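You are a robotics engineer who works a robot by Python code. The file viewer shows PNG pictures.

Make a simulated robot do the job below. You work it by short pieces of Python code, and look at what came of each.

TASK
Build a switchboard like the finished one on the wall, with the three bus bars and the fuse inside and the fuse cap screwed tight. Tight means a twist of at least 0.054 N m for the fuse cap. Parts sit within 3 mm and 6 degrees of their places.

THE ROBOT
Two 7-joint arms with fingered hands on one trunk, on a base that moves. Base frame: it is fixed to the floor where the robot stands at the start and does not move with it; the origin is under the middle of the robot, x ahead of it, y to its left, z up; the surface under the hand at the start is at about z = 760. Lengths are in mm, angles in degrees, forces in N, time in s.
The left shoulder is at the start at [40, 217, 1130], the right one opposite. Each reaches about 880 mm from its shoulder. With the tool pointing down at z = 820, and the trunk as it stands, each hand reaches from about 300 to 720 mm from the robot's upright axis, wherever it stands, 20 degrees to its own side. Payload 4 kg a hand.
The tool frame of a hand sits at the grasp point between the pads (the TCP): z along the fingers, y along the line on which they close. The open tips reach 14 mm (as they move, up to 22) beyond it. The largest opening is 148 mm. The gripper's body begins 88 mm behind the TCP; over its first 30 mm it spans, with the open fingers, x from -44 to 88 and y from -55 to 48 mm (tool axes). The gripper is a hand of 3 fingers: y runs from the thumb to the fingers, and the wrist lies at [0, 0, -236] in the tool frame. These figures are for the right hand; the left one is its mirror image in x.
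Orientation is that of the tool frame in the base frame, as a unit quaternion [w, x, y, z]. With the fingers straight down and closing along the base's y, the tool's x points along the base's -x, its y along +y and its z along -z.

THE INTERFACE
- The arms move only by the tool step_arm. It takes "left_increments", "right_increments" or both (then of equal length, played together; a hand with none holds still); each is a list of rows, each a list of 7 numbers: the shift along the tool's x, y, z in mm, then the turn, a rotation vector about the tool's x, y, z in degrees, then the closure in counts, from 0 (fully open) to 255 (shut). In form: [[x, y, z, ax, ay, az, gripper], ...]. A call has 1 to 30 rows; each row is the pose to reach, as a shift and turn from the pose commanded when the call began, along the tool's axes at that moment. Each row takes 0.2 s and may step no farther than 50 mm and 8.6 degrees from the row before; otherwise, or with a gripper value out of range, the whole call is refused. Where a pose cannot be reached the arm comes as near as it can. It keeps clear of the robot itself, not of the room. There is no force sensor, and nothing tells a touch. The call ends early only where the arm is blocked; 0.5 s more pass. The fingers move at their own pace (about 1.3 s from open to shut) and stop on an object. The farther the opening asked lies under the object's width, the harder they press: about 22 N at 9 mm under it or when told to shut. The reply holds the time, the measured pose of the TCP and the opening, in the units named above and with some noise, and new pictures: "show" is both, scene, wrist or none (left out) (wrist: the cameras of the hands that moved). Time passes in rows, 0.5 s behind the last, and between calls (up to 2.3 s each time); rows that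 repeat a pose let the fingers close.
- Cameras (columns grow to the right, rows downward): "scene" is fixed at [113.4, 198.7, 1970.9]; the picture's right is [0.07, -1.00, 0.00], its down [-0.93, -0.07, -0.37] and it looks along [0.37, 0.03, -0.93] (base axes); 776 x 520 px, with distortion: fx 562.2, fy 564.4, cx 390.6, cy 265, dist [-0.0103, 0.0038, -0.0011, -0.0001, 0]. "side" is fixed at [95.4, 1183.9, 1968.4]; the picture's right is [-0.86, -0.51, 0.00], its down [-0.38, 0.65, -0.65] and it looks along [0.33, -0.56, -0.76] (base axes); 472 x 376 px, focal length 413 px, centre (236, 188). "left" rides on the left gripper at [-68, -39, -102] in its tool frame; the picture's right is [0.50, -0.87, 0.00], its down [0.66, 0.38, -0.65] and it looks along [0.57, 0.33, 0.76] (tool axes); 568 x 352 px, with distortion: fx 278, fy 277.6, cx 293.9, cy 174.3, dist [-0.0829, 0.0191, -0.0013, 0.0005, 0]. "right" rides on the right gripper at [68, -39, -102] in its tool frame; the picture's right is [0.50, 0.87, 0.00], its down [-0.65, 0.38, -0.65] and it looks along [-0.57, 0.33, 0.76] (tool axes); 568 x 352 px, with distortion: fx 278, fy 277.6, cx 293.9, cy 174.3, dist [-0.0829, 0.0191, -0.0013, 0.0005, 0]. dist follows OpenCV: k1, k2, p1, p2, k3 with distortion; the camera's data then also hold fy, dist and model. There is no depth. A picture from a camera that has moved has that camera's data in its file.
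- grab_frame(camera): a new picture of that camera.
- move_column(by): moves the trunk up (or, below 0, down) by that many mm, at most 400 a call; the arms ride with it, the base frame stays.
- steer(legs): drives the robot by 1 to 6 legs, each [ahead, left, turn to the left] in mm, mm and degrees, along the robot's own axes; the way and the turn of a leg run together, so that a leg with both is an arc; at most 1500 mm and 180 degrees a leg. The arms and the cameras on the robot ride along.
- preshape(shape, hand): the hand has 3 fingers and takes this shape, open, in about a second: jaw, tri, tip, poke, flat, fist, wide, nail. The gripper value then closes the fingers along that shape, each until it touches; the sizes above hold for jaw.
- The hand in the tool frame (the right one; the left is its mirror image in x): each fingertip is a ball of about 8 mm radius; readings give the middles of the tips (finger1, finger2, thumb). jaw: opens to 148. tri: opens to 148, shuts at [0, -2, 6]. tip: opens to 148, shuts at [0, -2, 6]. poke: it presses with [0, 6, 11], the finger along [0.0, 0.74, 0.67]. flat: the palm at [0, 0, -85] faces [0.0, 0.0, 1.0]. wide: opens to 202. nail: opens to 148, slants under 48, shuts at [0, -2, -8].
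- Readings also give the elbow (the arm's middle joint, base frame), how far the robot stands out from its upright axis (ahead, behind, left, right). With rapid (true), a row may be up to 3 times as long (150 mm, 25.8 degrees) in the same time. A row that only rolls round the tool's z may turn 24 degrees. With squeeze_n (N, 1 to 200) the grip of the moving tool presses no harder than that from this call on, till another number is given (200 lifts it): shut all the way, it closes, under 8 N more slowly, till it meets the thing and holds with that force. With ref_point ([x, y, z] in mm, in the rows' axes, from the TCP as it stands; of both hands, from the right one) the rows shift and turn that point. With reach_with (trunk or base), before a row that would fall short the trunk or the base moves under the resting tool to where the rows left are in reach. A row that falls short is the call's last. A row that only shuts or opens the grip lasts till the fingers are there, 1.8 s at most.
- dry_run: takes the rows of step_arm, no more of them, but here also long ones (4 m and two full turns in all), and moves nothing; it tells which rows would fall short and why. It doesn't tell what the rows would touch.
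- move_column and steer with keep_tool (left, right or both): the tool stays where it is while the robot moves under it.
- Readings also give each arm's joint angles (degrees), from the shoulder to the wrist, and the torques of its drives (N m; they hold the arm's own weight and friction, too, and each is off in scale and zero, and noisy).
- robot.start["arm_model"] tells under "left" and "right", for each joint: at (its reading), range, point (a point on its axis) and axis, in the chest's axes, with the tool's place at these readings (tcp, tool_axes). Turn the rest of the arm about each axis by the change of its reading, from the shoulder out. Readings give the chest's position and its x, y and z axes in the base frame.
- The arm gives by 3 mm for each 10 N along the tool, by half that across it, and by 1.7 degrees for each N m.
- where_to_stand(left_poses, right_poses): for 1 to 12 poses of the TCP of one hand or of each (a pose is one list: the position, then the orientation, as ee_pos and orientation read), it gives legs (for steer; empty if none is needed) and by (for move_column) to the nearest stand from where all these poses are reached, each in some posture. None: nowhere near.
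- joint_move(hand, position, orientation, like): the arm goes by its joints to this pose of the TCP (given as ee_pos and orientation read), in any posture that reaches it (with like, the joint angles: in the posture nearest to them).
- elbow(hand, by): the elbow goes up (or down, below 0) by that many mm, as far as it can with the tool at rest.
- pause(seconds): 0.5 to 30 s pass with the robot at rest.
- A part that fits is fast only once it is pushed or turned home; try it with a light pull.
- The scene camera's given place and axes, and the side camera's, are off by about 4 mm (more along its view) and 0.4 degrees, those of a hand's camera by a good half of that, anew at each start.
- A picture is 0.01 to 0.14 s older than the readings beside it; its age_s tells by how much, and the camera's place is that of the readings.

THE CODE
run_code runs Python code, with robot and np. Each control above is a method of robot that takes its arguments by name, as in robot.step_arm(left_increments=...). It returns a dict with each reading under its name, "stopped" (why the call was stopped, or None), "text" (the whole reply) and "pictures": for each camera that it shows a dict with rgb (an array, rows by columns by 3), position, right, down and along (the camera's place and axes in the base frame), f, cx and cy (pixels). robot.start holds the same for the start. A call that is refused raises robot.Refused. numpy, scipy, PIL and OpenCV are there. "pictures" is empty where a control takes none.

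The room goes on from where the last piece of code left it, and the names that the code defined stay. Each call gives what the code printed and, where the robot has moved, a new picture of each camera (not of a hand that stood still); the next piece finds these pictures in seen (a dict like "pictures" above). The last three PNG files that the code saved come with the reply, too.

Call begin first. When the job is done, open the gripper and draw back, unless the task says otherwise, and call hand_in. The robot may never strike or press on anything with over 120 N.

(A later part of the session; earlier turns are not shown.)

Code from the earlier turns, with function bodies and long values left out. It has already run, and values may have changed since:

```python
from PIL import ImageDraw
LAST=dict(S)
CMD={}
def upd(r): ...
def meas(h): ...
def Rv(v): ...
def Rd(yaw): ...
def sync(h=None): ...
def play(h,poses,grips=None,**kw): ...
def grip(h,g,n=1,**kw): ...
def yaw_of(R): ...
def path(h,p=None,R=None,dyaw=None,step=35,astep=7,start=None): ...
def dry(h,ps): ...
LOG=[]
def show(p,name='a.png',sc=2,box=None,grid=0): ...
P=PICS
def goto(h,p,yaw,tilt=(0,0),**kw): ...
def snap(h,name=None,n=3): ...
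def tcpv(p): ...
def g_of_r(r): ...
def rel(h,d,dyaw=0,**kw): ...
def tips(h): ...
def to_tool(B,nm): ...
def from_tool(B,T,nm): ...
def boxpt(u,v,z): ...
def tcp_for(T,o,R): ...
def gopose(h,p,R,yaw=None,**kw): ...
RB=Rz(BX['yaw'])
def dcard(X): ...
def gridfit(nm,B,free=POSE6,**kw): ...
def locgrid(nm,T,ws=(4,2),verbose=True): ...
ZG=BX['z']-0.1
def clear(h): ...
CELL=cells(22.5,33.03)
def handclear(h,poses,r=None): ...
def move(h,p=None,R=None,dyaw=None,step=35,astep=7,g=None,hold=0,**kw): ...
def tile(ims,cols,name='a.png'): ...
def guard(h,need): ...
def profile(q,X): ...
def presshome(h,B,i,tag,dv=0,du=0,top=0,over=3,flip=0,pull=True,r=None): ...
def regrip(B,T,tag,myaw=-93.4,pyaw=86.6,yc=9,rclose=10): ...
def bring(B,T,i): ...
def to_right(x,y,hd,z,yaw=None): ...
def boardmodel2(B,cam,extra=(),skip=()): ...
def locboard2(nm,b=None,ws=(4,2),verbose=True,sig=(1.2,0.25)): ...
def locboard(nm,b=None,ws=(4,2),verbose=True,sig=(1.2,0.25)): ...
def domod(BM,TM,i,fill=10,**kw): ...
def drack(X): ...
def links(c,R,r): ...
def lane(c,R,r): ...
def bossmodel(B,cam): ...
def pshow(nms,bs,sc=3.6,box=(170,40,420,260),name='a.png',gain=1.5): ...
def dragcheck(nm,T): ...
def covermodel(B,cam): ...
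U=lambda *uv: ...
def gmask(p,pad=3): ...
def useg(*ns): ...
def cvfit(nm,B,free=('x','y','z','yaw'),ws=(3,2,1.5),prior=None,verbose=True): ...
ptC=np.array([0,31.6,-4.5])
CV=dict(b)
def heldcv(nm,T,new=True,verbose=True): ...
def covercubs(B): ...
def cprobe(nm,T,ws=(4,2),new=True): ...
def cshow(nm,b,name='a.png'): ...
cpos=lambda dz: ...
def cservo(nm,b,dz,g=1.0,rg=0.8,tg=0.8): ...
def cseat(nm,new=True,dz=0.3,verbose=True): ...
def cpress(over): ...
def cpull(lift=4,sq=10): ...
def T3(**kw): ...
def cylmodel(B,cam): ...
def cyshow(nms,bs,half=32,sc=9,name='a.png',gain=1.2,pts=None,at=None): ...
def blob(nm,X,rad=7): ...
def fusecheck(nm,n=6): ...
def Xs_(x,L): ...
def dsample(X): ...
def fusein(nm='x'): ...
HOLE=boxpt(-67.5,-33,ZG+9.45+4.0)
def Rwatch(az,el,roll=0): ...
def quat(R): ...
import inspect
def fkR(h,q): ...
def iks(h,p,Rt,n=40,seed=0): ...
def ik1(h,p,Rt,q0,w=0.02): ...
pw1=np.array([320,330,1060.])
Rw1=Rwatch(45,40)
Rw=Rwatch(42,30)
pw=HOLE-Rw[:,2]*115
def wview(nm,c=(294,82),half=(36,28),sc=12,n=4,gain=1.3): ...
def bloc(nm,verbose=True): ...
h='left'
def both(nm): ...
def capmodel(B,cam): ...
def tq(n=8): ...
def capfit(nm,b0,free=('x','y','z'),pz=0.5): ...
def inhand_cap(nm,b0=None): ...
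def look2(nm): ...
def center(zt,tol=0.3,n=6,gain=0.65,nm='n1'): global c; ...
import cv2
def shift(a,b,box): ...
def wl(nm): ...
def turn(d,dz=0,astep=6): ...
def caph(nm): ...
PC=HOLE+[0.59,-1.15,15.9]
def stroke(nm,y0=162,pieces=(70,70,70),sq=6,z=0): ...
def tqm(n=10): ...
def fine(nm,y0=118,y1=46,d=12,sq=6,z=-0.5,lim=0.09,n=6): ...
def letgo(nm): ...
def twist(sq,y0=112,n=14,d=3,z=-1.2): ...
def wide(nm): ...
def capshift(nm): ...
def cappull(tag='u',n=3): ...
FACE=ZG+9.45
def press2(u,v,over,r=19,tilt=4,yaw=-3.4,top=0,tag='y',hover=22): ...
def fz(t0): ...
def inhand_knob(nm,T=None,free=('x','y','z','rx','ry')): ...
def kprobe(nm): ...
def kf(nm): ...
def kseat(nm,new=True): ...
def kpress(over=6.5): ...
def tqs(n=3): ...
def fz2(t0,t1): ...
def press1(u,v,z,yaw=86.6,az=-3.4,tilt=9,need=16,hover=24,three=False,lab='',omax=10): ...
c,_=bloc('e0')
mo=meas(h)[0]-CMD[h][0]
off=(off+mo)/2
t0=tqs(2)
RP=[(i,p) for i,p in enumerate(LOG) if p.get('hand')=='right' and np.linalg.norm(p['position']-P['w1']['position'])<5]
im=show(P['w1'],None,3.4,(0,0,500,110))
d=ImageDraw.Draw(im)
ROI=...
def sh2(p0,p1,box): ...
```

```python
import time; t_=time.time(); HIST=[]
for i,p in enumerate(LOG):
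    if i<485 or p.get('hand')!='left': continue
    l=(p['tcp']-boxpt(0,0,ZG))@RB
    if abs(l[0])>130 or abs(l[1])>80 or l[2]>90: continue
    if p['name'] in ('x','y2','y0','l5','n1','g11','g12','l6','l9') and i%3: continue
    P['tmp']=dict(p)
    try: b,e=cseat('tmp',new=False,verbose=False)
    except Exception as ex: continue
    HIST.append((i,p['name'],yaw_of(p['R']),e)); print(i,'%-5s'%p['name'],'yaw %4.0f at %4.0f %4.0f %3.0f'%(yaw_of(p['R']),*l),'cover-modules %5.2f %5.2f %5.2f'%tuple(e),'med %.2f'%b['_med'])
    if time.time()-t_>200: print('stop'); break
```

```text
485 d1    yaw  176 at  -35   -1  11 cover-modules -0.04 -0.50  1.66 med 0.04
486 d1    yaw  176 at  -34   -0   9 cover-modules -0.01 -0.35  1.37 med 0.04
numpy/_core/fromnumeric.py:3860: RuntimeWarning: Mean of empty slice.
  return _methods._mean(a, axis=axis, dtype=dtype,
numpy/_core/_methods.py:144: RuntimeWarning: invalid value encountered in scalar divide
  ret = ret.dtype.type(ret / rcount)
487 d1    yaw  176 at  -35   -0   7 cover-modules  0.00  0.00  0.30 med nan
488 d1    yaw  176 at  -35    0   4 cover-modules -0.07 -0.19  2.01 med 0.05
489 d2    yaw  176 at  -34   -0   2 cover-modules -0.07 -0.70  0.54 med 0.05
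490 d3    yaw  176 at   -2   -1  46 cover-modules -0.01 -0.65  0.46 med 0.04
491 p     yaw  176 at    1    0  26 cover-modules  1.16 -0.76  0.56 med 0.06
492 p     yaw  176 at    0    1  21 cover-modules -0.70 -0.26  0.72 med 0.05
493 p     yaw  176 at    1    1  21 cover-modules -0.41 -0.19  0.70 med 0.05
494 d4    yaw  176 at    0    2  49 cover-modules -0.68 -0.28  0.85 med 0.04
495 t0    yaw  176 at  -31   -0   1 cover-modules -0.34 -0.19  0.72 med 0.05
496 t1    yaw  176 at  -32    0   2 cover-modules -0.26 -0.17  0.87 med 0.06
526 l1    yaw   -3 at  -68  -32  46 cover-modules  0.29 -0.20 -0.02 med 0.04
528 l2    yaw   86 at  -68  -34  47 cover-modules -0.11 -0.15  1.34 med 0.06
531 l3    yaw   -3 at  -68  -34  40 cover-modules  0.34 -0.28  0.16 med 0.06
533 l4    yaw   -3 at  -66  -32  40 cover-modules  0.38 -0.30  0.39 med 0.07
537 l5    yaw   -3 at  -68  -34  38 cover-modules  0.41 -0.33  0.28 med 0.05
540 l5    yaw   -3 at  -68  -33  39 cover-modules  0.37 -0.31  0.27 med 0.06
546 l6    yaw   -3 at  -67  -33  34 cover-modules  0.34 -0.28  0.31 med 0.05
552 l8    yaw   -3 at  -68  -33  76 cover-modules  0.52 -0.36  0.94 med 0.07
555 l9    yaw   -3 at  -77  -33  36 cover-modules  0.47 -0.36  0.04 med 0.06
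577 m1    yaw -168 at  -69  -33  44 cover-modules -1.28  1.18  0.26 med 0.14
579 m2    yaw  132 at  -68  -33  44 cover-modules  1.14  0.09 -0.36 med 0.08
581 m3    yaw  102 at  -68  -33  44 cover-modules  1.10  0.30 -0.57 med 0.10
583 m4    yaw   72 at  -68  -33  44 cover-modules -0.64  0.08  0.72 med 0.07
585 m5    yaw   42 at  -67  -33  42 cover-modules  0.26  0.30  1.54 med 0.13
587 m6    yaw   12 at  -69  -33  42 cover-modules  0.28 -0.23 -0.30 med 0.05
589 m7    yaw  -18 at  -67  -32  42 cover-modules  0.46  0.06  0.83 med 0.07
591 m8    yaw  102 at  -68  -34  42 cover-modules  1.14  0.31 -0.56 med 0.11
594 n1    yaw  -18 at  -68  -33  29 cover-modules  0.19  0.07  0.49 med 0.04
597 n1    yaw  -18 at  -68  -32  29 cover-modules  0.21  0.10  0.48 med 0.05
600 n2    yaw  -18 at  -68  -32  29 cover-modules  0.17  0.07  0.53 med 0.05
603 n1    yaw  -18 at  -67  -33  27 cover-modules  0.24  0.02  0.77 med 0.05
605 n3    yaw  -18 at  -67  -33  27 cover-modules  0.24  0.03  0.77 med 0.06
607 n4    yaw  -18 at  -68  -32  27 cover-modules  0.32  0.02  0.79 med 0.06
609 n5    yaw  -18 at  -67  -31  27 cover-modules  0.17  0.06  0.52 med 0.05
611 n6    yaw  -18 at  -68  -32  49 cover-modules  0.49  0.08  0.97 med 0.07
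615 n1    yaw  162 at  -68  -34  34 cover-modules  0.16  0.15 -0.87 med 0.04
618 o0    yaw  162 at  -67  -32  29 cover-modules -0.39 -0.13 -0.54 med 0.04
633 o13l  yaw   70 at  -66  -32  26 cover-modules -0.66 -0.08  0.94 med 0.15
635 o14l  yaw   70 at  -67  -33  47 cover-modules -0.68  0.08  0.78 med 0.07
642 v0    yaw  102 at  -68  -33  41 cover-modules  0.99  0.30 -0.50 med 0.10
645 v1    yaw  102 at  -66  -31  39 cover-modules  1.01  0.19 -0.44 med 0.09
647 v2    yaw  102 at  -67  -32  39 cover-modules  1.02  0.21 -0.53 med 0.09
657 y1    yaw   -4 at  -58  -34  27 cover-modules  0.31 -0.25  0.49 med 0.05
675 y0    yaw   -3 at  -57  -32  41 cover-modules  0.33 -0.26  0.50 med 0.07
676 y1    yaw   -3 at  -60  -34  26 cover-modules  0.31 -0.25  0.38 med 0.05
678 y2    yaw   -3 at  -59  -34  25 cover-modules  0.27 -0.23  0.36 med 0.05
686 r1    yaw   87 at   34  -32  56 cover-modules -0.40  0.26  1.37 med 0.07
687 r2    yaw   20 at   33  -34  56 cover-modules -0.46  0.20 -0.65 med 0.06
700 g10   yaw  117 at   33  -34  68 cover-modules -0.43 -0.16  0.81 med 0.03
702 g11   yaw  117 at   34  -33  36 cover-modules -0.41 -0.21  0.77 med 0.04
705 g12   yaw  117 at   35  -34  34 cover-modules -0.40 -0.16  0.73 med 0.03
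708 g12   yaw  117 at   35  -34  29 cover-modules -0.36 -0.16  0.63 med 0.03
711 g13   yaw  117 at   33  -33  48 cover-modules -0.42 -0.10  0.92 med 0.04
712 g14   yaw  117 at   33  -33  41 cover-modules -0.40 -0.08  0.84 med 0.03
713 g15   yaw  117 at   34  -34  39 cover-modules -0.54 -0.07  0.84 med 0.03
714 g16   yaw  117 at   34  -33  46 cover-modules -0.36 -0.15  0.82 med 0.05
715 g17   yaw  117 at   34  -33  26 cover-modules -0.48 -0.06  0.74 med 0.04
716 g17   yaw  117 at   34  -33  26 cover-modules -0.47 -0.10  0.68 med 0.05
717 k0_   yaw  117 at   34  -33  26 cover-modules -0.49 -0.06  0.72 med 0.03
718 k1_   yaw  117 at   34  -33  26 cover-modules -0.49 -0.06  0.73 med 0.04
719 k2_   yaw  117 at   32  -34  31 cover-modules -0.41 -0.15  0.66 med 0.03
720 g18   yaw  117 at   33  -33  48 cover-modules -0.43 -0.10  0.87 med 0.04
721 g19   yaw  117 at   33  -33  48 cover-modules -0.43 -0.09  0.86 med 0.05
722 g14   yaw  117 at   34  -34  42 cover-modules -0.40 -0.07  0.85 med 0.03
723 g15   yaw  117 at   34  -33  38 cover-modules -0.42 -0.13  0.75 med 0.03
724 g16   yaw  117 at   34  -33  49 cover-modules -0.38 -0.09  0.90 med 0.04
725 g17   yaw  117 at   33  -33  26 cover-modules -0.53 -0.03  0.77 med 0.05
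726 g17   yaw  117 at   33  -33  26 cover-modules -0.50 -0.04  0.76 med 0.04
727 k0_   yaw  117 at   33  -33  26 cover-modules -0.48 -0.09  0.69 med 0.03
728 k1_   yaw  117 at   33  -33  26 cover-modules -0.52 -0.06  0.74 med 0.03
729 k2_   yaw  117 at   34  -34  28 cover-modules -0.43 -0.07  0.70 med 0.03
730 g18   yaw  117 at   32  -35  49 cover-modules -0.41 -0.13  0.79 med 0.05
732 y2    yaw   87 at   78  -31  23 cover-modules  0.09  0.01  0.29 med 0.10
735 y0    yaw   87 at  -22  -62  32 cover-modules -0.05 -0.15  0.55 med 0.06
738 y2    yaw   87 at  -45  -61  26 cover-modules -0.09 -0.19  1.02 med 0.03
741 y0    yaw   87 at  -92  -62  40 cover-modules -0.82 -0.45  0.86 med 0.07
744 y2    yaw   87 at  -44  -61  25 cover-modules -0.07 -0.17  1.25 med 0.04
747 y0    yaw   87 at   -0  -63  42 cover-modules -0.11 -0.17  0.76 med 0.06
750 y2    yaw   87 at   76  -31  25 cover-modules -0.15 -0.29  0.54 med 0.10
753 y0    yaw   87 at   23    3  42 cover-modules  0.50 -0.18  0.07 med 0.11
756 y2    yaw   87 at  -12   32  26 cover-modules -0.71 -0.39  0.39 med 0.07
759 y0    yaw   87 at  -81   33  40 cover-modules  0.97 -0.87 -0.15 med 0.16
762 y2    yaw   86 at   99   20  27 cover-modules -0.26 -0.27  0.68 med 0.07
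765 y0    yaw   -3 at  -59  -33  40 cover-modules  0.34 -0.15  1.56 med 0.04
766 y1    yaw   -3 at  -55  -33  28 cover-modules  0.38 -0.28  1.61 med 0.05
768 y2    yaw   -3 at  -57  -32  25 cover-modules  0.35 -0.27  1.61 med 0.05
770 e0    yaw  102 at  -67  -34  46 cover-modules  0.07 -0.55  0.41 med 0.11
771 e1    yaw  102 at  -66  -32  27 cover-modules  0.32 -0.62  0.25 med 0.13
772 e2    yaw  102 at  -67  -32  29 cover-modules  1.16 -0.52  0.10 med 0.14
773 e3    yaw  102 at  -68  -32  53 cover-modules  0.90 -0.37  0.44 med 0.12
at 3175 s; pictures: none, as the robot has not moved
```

```python
tile([show(LOG[i],None,1.74) for i in (675,765,581,770)],2,'a.png')
for i in (675,676,765,766,581,591,770,773,730):
    P['tmp']=dict(LOG[i]); print(i,end=' '); cseat('tmp',new=False)
print(CV)
```

```text
675 tmp underside [ 0.33 -0.26  0.5 ] rot [ 0.07 -0.16  0.16] med 0.07 n 123 dx [ 0.13 -0.73  0.8  -0.08 -0.02  0.08]
676 tmp underside [ 0.31 -0.25  0.38] rot [-0.04 -0.09  0.14] med 0.05 n 121 dx [ 0.51 -0.92  1.14  0.02  0.02  0.07]
765 tmp underside [ 0.34 -0.15  1.56] rot [ 0.78 -0.63  0.16] med 0.04 n 123 dx [-1.5   1.33  1.22 -0.73 -0.4   0.28]
766 tmp underside [ 0.38 -0.28  1.61] rot [ 0.27 -0.39  0.18] med 0.05 n 123 dx [-1.2   1.37  0.26 -0.29 -0.07  0.13]
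581 tmp underside [ 1.1   0.3  -0.57] rot [ 1.22 -0.05  0.06] med 0.10 n 157 dx [-1.31  0.17 -1.8  -0.24 -1.29  0.19]
591 tmp underside [ 1.14  0.31 -0.56] rot [ 1.17 -0.02  0.08] med 0.11 n 156 dx [-1.17  0.24 -2.15 -0.26 -1.25  0.24]
770 tmp underside [ 0.07 -0.55  0.41] rot [-0.02  0.55  0.17] med 0.11 n 149 dx [-1.83  1.13  0.78  0.37 -0.06  0.17]
773 tmp underside [ 0.9  -0.37  0.44] rot [-0.08  0.66  0.23] med 0.12 n 148 dx [-1.4  -0.32 -0.17  0.48 -0.13  0.23]
730 tmp underside [-0.41 -0.13  0.79] rot [-0.28 -0.08 -0.03] med 0.05 n 211 dx [ 0.47 -0.27  0.   -0.15  0.07  0.19]
{'x': 682.3158318736425, 'y': 2.9741873168389885, 'z': 777.4549612695736, 'yaw': -93.22901929191312, 'a': 123.0760223298411, 'b': 78.0296784309924, 't': 7.0527819173825925, 'to': 7.0, 'wa': 101.96184864147342, 'wh': 22.879058931965425, 'wv': 32.97605158248182, 'rx': 0, 'ry': 0, '_sd': {'x': np.float64(0.10522230148529842), 'y': np.float64(0.11722912068759393), 'z': np.float64(0.19205233536042257), 'yaw': np.float64(0.013324432366321498), 't': np.float64(0.048593598014685754), 'a': np.float64(0.19625233060899133), 'b': np.float64(0.12674667030317757), 'wa': np.float64(0.16367287800448543), 'wh': np.float64(0.039321083921883784), 'wv': np.float64(0.05450343259414153)}, '_med': 0.08708191676202763, '_n': 956, '_good': 953}
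at 3175 s; pictures: a.png
```

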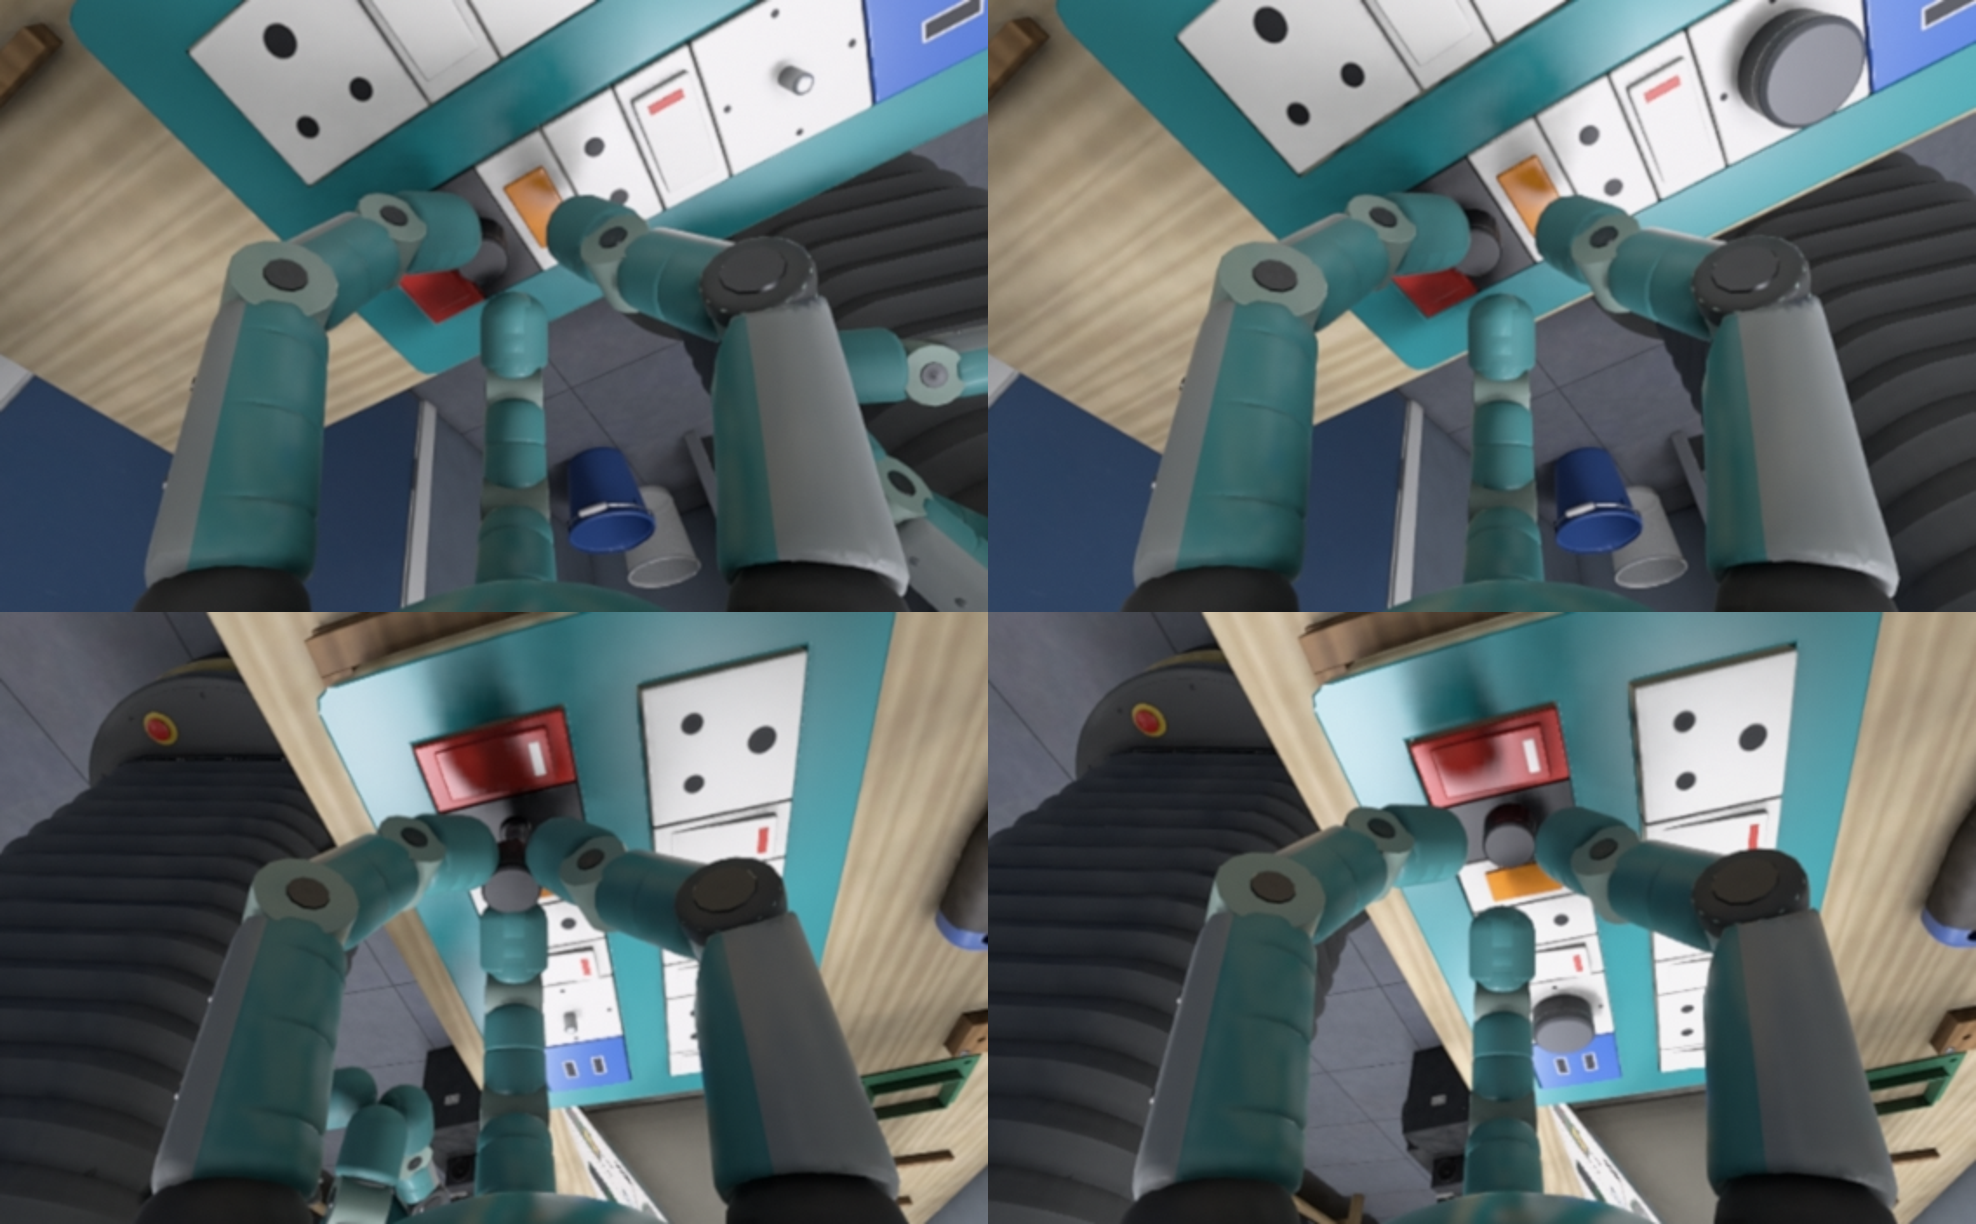

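```python
rel(h,[0,0,70]); goto(h,[470,640,960],60)
def watch(pw_=None,Rw_=None):
    pw_=pw if pw_ is None else pw_; Rw_=Rw if Rw_ is None else Rw_
    q1,e=ik1('right',pw1,Rw1,np.array([94,28,-90,132,74,-62,8.])); print(np.round(q1),e)
    upd(robot.joint_move(hand='right',position=list(map(float,pw1)),orientation=quat(Rw1),like=list(map(float,q1)))); sync('right')
    ps=path('right',[335,480,950],Rw_,None,step=30,astep=5); ps+=path('right',pw_,Rw_,None,step=20,start=ps[-1])
    t=dry('right',ps); print(t[:200])
    if 'fall short' not in t: play('right',ps); print(meas('right')[0],LAST['right_joint angles'])
watch()
snap('right','W1',n=4); print(P['W1']['position'],P['w11']['position'])
f_=lambda n:show(np.clip(P[n]['rgb']*1.25,0,255).astype(np.uint8),None,4.6,(0,0,420,110)).rotate(180)
tile([f_('w11'),f_('W1')],1)
```

```text
[ 93.  30. -90. 135.  73. -62.   9.] 0.0011010201563440723
every row is in reach
right fingertips at the last pose, as now bent (base frame): [[374.0, 539.0, 871.0], [385.0, 538.0, 883.0], [385.0, 526.0, 870.0]]
[377.9 531.  877.3] [60.3, -1.1, -99.0, 106.2, 24.8, -63.7, 21.3]
[283.19 444.96 859.39] [282.02 442.75 857.82]
at 3188 s; pictures: scene, right, left, side, a.png
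```

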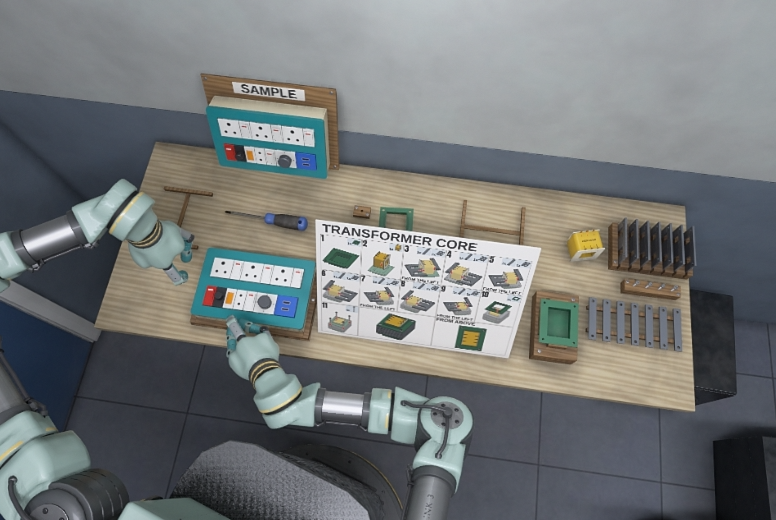

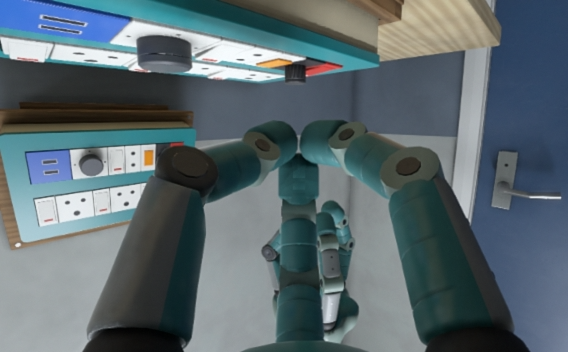

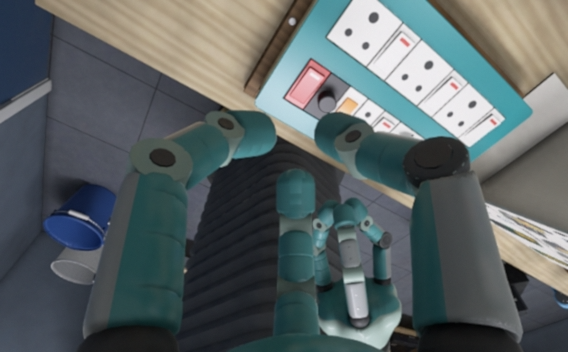

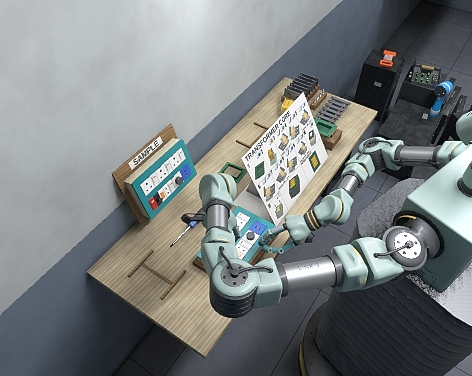

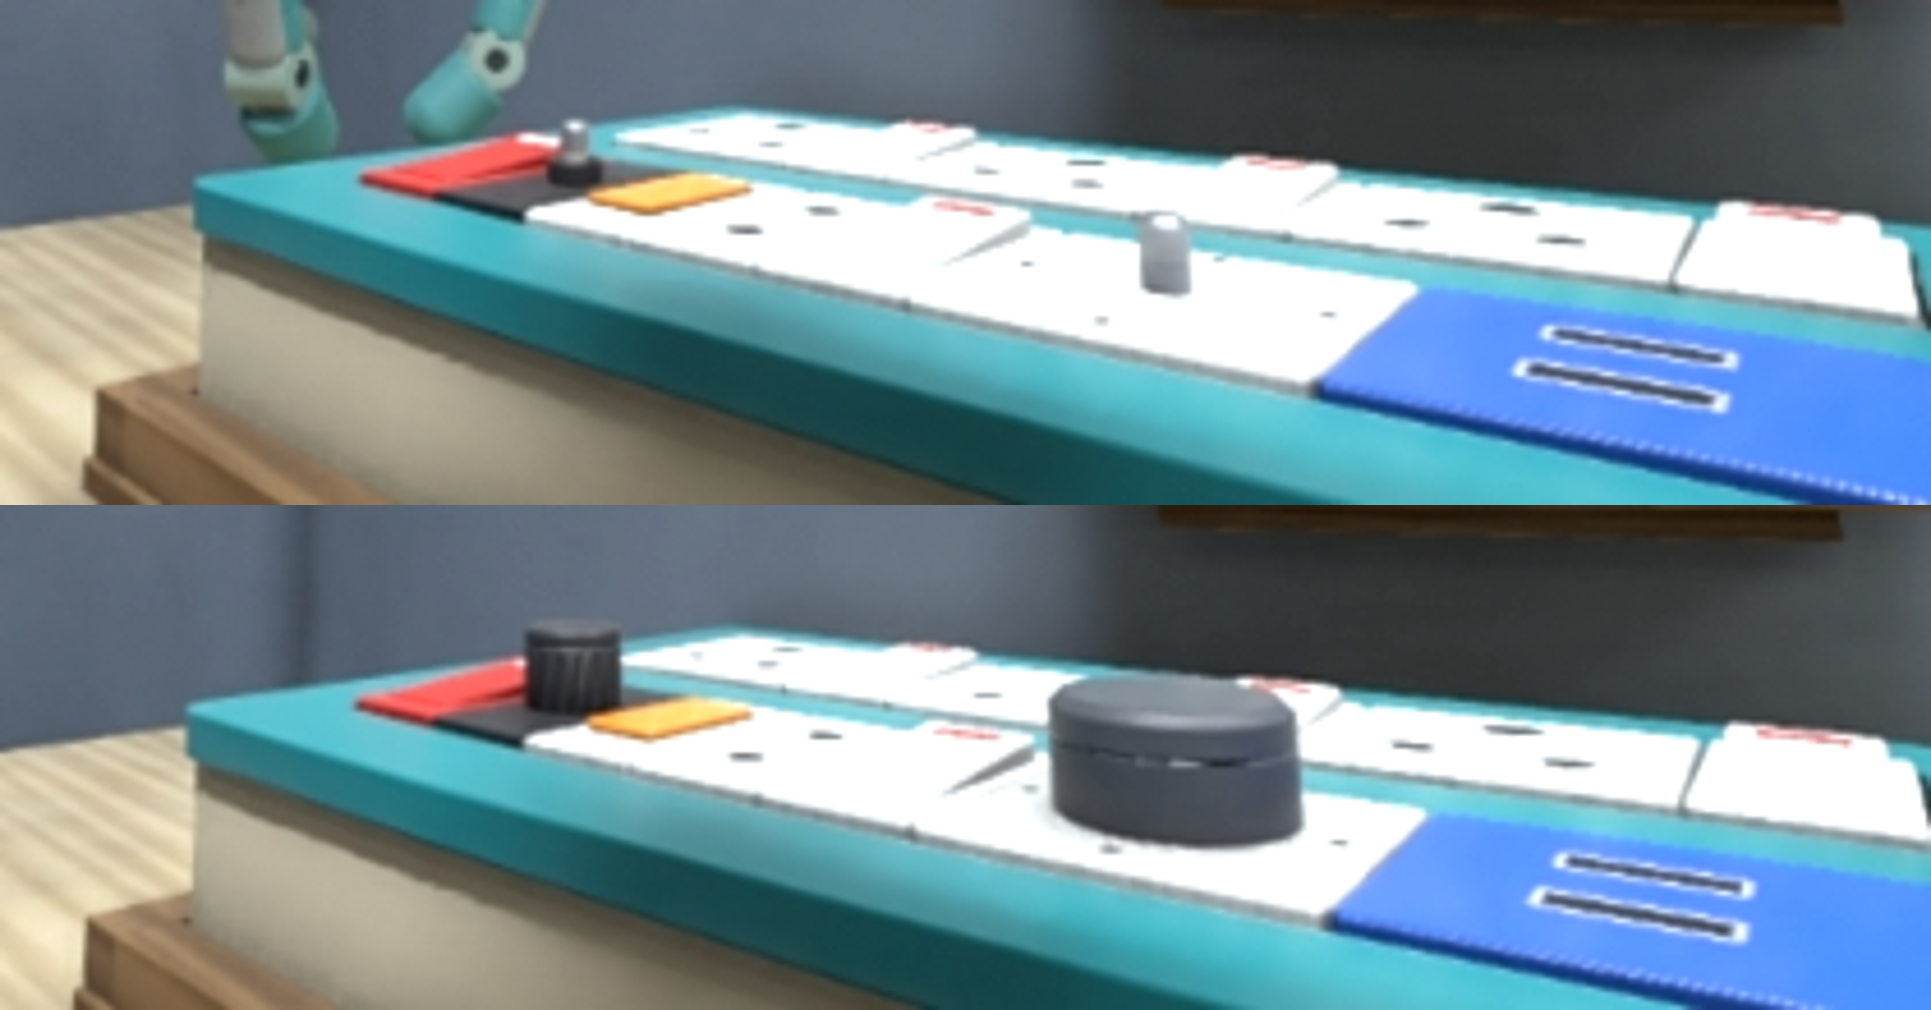

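```python
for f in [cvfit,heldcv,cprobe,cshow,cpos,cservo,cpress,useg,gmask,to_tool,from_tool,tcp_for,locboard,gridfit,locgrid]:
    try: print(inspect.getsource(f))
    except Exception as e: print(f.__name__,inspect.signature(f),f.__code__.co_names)
print('ptC',ptC); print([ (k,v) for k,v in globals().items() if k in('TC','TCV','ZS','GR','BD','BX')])
for i in range(470,498):
    p=LOG[i]
    if p.get('hand')=='left': print(i,p['name'],np.round((tcpv(p)[0]-boxpt(0,0,ZG))@RB,1),p['tips'])
```

```text
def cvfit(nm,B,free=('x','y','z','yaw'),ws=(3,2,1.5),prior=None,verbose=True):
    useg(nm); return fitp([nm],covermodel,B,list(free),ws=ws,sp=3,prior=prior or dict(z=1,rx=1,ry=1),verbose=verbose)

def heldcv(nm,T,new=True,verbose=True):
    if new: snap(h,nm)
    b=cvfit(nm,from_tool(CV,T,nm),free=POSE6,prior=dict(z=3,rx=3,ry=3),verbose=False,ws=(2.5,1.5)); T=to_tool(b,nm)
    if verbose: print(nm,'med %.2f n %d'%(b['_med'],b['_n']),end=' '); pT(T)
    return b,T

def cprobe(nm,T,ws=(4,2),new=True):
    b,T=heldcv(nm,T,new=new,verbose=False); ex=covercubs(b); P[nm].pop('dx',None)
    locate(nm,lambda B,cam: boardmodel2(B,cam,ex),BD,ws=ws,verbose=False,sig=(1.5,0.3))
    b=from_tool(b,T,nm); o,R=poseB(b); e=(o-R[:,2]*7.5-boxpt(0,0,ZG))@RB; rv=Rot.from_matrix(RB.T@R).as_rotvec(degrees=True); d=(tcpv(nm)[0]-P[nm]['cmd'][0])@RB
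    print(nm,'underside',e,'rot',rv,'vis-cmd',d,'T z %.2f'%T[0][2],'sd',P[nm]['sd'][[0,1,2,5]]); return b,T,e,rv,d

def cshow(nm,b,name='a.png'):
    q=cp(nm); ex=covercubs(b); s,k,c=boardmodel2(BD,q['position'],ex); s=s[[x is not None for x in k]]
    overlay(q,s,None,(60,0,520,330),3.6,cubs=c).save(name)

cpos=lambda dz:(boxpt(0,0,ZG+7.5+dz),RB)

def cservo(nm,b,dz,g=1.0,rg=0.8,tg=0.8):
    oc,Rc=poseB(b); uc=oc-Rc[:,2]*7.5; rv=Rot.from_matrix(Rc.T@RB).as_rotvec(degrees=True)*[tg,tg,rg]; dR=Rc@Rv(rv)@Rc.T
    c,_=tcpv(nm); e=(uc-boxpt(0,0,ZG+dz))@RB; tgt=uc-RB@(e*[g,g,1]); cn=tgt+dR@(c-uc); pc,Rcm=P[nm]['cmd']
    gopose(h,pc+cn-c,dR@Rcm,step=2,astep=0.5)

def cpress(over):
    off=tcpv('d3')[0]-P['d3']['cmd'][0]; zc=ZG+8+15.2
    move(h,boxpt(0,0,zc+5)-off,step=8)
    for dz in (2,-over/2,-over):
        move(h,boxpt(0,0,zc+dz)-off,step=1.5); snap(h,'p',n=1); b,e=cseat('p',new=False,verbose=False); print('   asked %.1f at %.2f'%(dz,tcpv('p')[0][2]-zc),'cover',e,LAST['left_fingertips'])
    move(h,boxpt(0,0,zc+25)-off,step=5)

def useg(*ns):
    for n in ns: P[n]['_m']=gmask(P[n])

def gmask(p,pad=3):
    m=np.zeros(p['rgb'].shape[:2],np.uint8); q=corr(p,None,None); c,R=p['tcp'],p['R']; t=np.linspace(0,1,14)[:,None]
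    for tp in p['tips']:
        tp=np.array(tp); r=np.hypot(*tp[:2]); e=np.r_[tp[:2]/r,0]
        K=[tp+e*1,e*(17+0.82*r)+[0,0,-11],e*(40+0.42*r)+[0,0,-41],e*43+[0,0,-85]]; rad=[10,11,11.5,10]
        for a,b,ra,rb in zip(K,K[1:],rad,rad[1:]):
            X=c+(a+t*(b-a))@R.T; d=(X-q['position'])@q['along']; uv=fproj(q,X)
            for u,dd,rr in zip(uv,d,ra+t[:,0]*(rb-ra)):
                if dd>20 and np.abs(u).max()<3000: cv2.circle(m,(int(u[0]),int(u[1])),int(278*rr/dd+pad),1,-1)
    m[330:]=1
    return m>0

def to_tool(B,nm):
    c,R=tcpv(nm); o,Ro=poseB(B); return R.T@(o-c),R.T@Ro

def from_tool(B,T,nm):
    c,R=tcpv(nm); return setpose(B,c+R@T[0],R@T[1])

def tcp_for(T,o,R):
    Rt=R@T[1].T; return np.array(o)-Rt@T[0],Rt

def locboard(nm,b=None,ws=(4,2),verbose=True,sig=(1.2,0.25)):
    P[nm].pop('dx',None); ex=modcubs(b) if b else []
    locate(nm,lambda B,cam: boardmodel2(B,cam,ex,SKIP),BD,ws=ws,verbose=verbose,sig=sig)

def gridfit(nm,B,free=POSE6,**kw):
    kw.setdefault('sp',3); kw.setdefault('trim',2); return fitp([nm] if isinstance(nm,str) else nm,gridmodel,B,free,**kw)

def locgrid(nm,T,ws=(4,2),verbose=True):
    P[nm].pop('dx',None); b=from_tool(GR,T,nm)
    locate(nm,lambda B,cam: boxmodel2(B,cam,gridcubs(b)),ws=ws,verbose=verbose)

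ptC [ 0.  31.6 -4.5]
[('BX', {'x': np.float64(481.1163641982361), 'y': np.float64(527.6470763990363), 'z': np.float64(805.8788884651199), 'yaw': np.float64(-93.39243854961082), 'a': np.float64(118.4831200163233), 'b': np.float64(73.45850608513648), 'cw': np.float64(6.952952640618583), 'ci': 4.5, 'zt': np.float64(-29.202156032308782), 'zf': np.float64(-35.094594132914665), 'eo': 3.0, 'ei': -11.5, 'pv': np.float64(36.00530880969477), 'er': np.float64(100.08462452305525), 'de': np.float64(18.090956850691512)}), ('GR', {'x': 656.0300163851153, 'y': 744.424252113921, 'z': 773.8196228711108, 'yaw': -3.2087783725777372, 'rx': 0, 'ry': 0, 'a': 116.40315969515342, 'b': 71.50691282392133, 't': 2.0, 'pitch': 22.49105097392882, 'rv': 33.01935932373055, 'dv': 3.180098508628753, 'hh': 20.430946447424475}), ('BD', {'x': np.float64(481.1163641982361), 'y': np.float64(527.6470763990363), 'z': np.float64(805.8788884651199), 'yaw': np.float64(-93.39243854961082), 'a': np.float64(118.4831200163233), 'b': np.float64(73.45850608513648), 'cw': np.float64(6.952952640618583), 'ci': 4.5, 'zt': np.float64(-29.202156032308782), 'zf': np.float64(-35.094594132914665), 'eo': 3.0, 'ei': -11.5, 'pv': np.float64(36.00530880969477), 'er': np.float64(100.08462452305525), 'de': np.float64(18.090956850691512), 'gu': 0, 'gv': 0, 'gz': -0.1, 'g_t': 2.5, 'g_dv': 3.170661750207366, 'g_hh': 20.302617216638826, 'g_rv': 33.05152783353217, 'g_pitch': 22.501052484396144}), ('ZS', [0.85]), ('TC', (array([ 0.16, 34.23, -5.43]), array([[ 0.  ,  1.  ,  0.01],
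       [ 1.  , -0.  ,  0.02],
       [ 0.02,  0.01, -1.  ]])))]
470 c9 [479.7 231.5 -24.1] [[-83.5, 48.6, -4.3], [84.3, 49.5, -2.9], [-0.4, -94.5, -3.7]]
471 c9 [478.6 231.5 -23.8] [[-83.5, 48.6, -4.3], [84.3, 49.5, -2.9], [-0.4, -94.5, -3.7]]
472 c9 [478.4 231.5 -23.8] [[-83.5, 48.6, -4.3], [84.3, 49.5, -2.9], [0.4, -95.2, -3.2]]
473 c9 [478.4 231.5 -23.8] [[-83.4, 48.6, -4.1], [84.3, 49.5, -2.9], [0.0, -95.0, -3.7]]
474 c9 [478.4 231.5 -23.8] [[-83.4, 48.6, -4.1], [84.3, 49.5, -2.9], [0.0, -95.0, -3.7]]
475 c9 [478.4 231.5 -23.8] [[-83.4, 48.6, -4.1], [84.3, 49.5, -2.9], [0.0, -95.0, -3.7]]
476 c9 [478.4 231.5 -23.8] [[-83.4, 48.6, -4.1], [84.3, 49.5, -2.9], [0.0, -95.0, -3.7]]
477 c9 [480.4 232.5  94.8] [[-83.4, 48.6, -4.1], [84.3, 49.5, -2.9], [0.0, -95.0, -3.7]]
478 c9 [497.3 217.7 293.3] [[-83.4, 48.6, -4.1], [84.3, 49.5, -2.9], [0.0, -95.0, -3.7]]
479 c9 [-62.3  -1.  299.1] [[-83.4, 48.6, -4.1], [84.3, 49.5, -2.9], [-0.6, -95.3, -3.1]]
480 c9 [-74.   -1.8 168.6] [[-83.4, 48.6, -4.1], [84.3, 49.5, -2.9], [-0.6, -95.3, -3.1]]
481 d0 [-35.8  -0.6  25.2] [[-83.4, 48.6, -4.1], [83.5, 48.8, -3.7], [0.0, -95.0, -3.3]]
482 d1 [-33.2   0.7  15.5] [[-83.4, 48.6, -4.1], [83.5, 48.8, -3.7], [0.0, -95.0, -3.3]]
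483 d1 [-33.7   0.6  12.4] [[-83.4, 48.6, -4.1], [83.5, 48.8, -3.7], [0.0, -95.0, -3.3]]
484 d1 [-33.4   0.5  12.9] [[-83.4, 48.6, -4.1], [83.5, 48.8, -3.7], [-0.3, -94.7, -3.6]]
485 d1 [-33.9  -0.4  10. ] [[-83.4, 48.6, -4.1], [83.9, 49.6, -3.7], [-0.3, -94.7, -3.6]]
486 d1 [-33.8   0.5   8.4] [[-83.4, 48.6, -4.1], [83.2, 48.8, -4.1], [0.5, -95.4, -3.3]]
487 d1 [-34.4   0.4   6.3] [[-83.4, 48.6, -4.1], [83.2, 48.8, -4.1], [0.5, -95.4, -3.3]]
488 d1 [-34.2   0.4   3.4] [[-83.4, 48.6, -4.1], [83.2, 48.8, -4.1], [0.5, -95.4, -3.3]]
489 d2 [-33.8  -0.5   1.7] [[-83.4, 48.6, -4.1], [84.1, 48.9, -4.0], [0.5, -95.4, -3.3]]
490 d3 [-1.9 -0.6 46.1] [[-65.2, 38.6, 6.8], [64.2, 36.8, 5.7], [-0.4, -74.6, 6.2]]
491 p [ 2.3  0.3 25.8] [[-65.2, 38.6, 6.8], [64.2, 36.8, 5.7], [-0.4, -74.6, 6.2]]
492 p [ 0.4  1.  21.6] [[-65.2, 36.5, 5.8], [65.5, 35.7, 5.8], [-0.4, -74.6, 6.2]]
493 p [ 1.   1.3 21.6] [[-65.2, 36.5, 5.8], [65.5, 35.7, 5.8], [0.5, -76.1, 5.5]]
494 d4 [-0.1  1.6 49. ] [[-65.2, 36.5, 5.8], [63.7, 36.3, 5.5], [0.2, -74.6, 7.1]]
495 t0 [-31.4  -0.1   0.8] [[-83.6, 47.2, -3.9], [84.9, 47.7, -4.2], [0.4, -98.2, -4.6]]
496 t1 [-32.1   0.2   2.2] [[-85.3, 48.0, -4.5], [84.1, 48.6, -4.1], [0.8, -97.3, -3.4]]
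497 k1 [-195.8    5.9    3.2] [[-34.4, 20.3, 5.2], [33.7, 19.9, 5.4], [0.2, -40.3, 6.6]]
at 3188 s; pictures: none, as the robot has not moved
```

```python
def unwatch():
    ps=path('right',[335,480,950],Rw,None,step=25); ps+=path('right',pw1,Rw1,None,step=30,astep=5,start=ps[-1])
    t=dry('right',ps); assert 'fall short' not in t,t
    play('right',ps)
unwatch()
grip(h,g_of_r(14),n=1,squeeze_n=200); grip(h,250,n=2)
goto(h,boxpt(-90,-45,FACE+60),86.6)
def press1(u,v,z,yaw=86.6,az=-3.4,tilt=9,need=16,hover=24,three=False,lab='',omax=10,o0=4.0):
    a=np.array([np.cos(np.radians(az)),np.sin(np.radians(az)),0]); T=Rv(np.cross([0,0,1],a)*tilt); R=T@Rd(yaw)
    c0=boxpt(u,v,z)+[0,0,9]-T@(a*(0 if three else 12.3)+[0,0,-6])
    if CMD[h][0][2]<FACE+15+hover-1: rel(h,[0,0,FACE+15+hover-CMD[h][0][2]],step=6)
    gopose(h,np.r_[c0[:2],FACE+15+hover],R,yaw=yaw,step=20); guard(h,10)
    move(h,c0+[0.8,-1.0,16],step=6,hold=1); snap(h,'y0',n=2); c,_=bloc('y0',False); off=c-CMD[h][0]; mo=meas(h)[0]-CMD[h][0]
    off=(off+mo)/2 if np.abs(off-mo).max()<2.2 else mo
    move(h,c0+[0,0,4]-off,step=3,hold=1); t0=tqs(2); off=0.6*off+0.4*(meas(h)[0]-CMD[h][0]); log=[]
    for over in np.arange(o0,omax+0.1,1.3):
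        move(h,c0+[0,0,-over]-off,step=1.5,hold=1); F=fz2(t0,tqs(2)); log.append((round(over,1),round(meas(h)[0][2]-c0[2],1),F[2]))
        if F[2]>need: break
    snap(h,'y2',n=1); print(lab,[tuple(map(float,l)) for l in log],'F',F,'tips',LAST['left_fingertips'],'card',handclear(h,[CMD[h]])['card'][0])
    im=show(P['y2'],None,2.2,(184,50,404,220))
    move(h,c0+[0,0,4]-off,step=2.5); move(h,np.r_[c0[:2],FACE+15+hover],step=7); return im
ims=[]
for i,du,top in ((6,-1.5,2.2),(8,1.5,1.5),(9,0,0),(10,0,2.2),(3,0,2.2),(1,0,2.2)):
    u,v,n=CELL[i]; ims.append(press1(u+du,v,FACE+top,tilt=10,need=12,omax=8,lab=str(i)))
tile(ims,3)
```

```text
6 [(4.0, -1.4, 5.7), (5.3, -1.2, 8.7), (6.6, -1.6, 9.3), (7.9, -1.6, 15.4)] F [ 0.9  3.4 15.4] tips [[-7.9, 4.8, 5.7], [8.7, 5.1, 5.4], [-0.6, -9.3, 5.1]] card 195.0
8 [(4.0, 0.1, 5.2), (5.3, 0.4, 6.4), (6.6, 0.4, 9.7), (7.9, 0.4, 13.0)] F [-0.   2.3 13. ] tips [[-7.9, 4.8, 5.7], [8.7, 5.1, 5.4], [0.0, -9.0, 4.9]] card 146.9
9 [(4.0, -0.3, 7.1), (5.3, -0.2, 12.3)] F [ 2.1  3.3 12.3] tips [[-7.9, 4.8, 5.7], [8.7, 5.1, 5.4], [-0.5, -9.3, 5.2]] card 126.9
10 [(4.0, -2.3, 5.6), (5.3, -2.2, 10.5), (6.6, -2.2, 13.8)] F [ 0.3  2.1 13.8] tips [[-7.9, 4.8, 5.7], [8.7, 5.1, 5.4], [-0.1, -7.6, 4.6]] card 105.3
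3 [(4.0, -0.4, 6.1), (5.3, -0.5, 10.3), (6.6, -1.2, 12.9)] F [ 0.2  3.7 12.9] tips [[-7.9, 4.8, 5.7], [8.7, 5.1, 5.4], [0.9, -8.2, 5.3]] card 78.3
1 [(4.0, -2.6, 5.7), (5.3, -2.2, 6.9), (6.6, -1.1, 11.4), (7.9, -0.9, 13.1)] F [ 0.1  2.9 13.1] tips [[-7.9, 4.8, 5.7], [8.7, 5.1, 5.4], [0.7, -9.1, 5.2]] card 145.1
at 3268 s; pictures: scene, right, left, side, a.png
```

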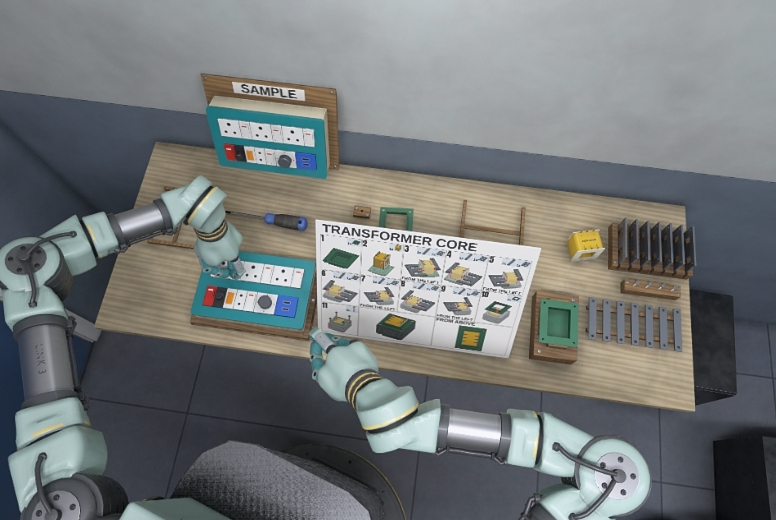

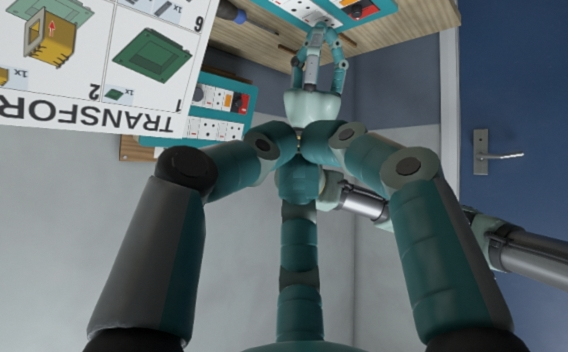

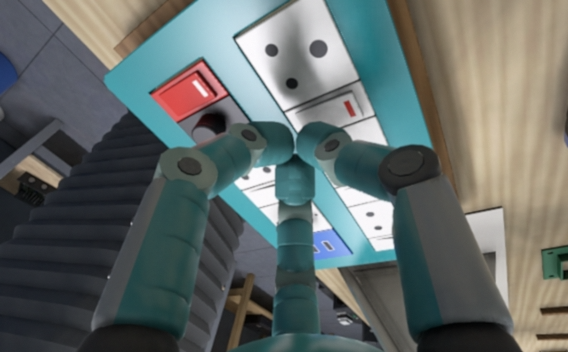

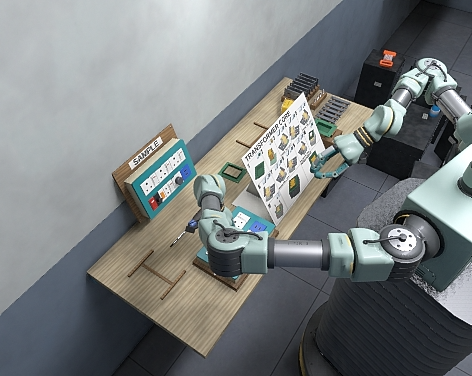

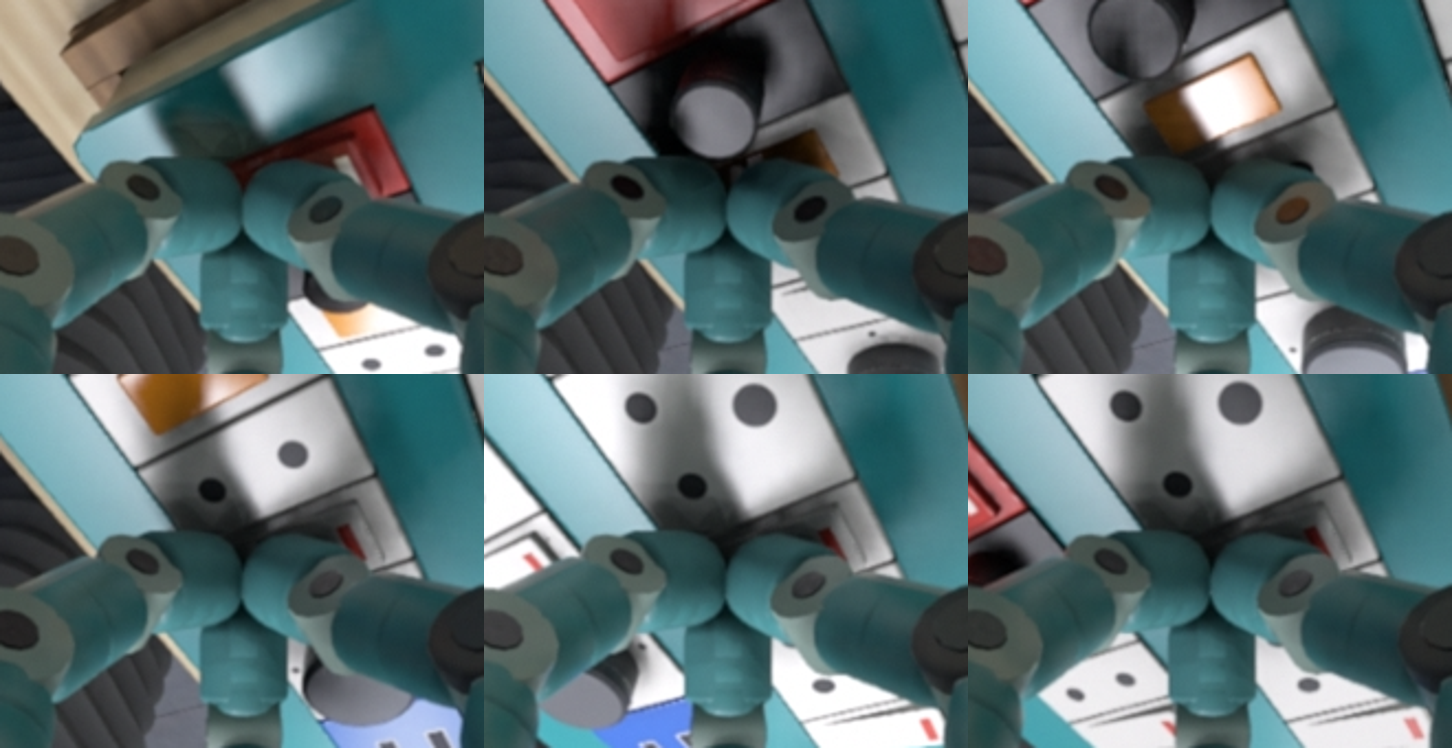

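```python
a=np.array([np.cos(np.radians(116.6)),np.sin(np.radians(116.6)),0]); T=Rv(np.cross([0,0,1],a)*13); c0=boxpt(89,33,FACE+2.2)+[0,0,9]-T@(a*12.3+[0,0,-6])
cl=handclear(h,[(c0+[0,0,z],T@Rd(86.6)) for z in (-3,10,25)]); print(cl)
if cl['card'][0]>12:
    gopose(h,boxpt(30,30,FACE+42),T@Rd(86.6),yaw=86.6,step=20); clear(h)
    press1(89,33,FACE+2.2,az=116.6,tilt=13,need=12,omax=8,lab='5'); clear(h)
    gopose(h,boxpt(0,10,FACE+45),Rd(86.6),yaw=86.6,step=20)
goto(h,[470,860,880],176.6); clear(h)
pg=boxpt(-35,0,ZG+14)
for yaw in (176.6,):
    S=iks('right',pg,Rd(yaw),n=40)
    for q in sorted(S,key=lambda q:(round(q[4]/60),q[0]))[::2]:
        k,_=fkR('right',q); t=np.linspace(0,1,15)[:,None]; print(np.round(q),'elbow',np.round(k[3]),'card %.0f'%min(dcard(k[3]+t*(k[5]-k[3])).min()-45,dcard(k[3:4])[0]-80))
```

```text
{'card': (15.3, 'knuck'), 'wall': (273.4, 'knuck'), 'sample': (155.6, 'cam')}
   clearance: card 89 (palm), wall 280 (cam), sample 172 (palm) q [81.6, 55.3, -97.3, 100.9, -119.7, 75.4, 43.0]
5 [(4.0, -0.9, 4.4), (5.3, -1.2, 8.1), (6.6, -1.1, 9.7), (7.9, -0.9, 13.4)] F [-3.7  2.4 13.4] tips [[-7.4, 4.8, 5.8], [8.7, 5.1, 5.4], [0.8, -9.8, 6.3]] card 19.0
   clearance: card 21 (palm), wall 274 (cam), sample 158 (cam) q [80.9, 45.4, -96.1, 96.2, -121.9, 77.1, 48.0]
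   clearance: card 437 (palm), wall 342 (palm), sample 306 (palm) q [83.5, 88.0, -96.8, 87.4, -117.0, 91.7, 79.3]
at 3287 s; pictures: scene, left, side
```

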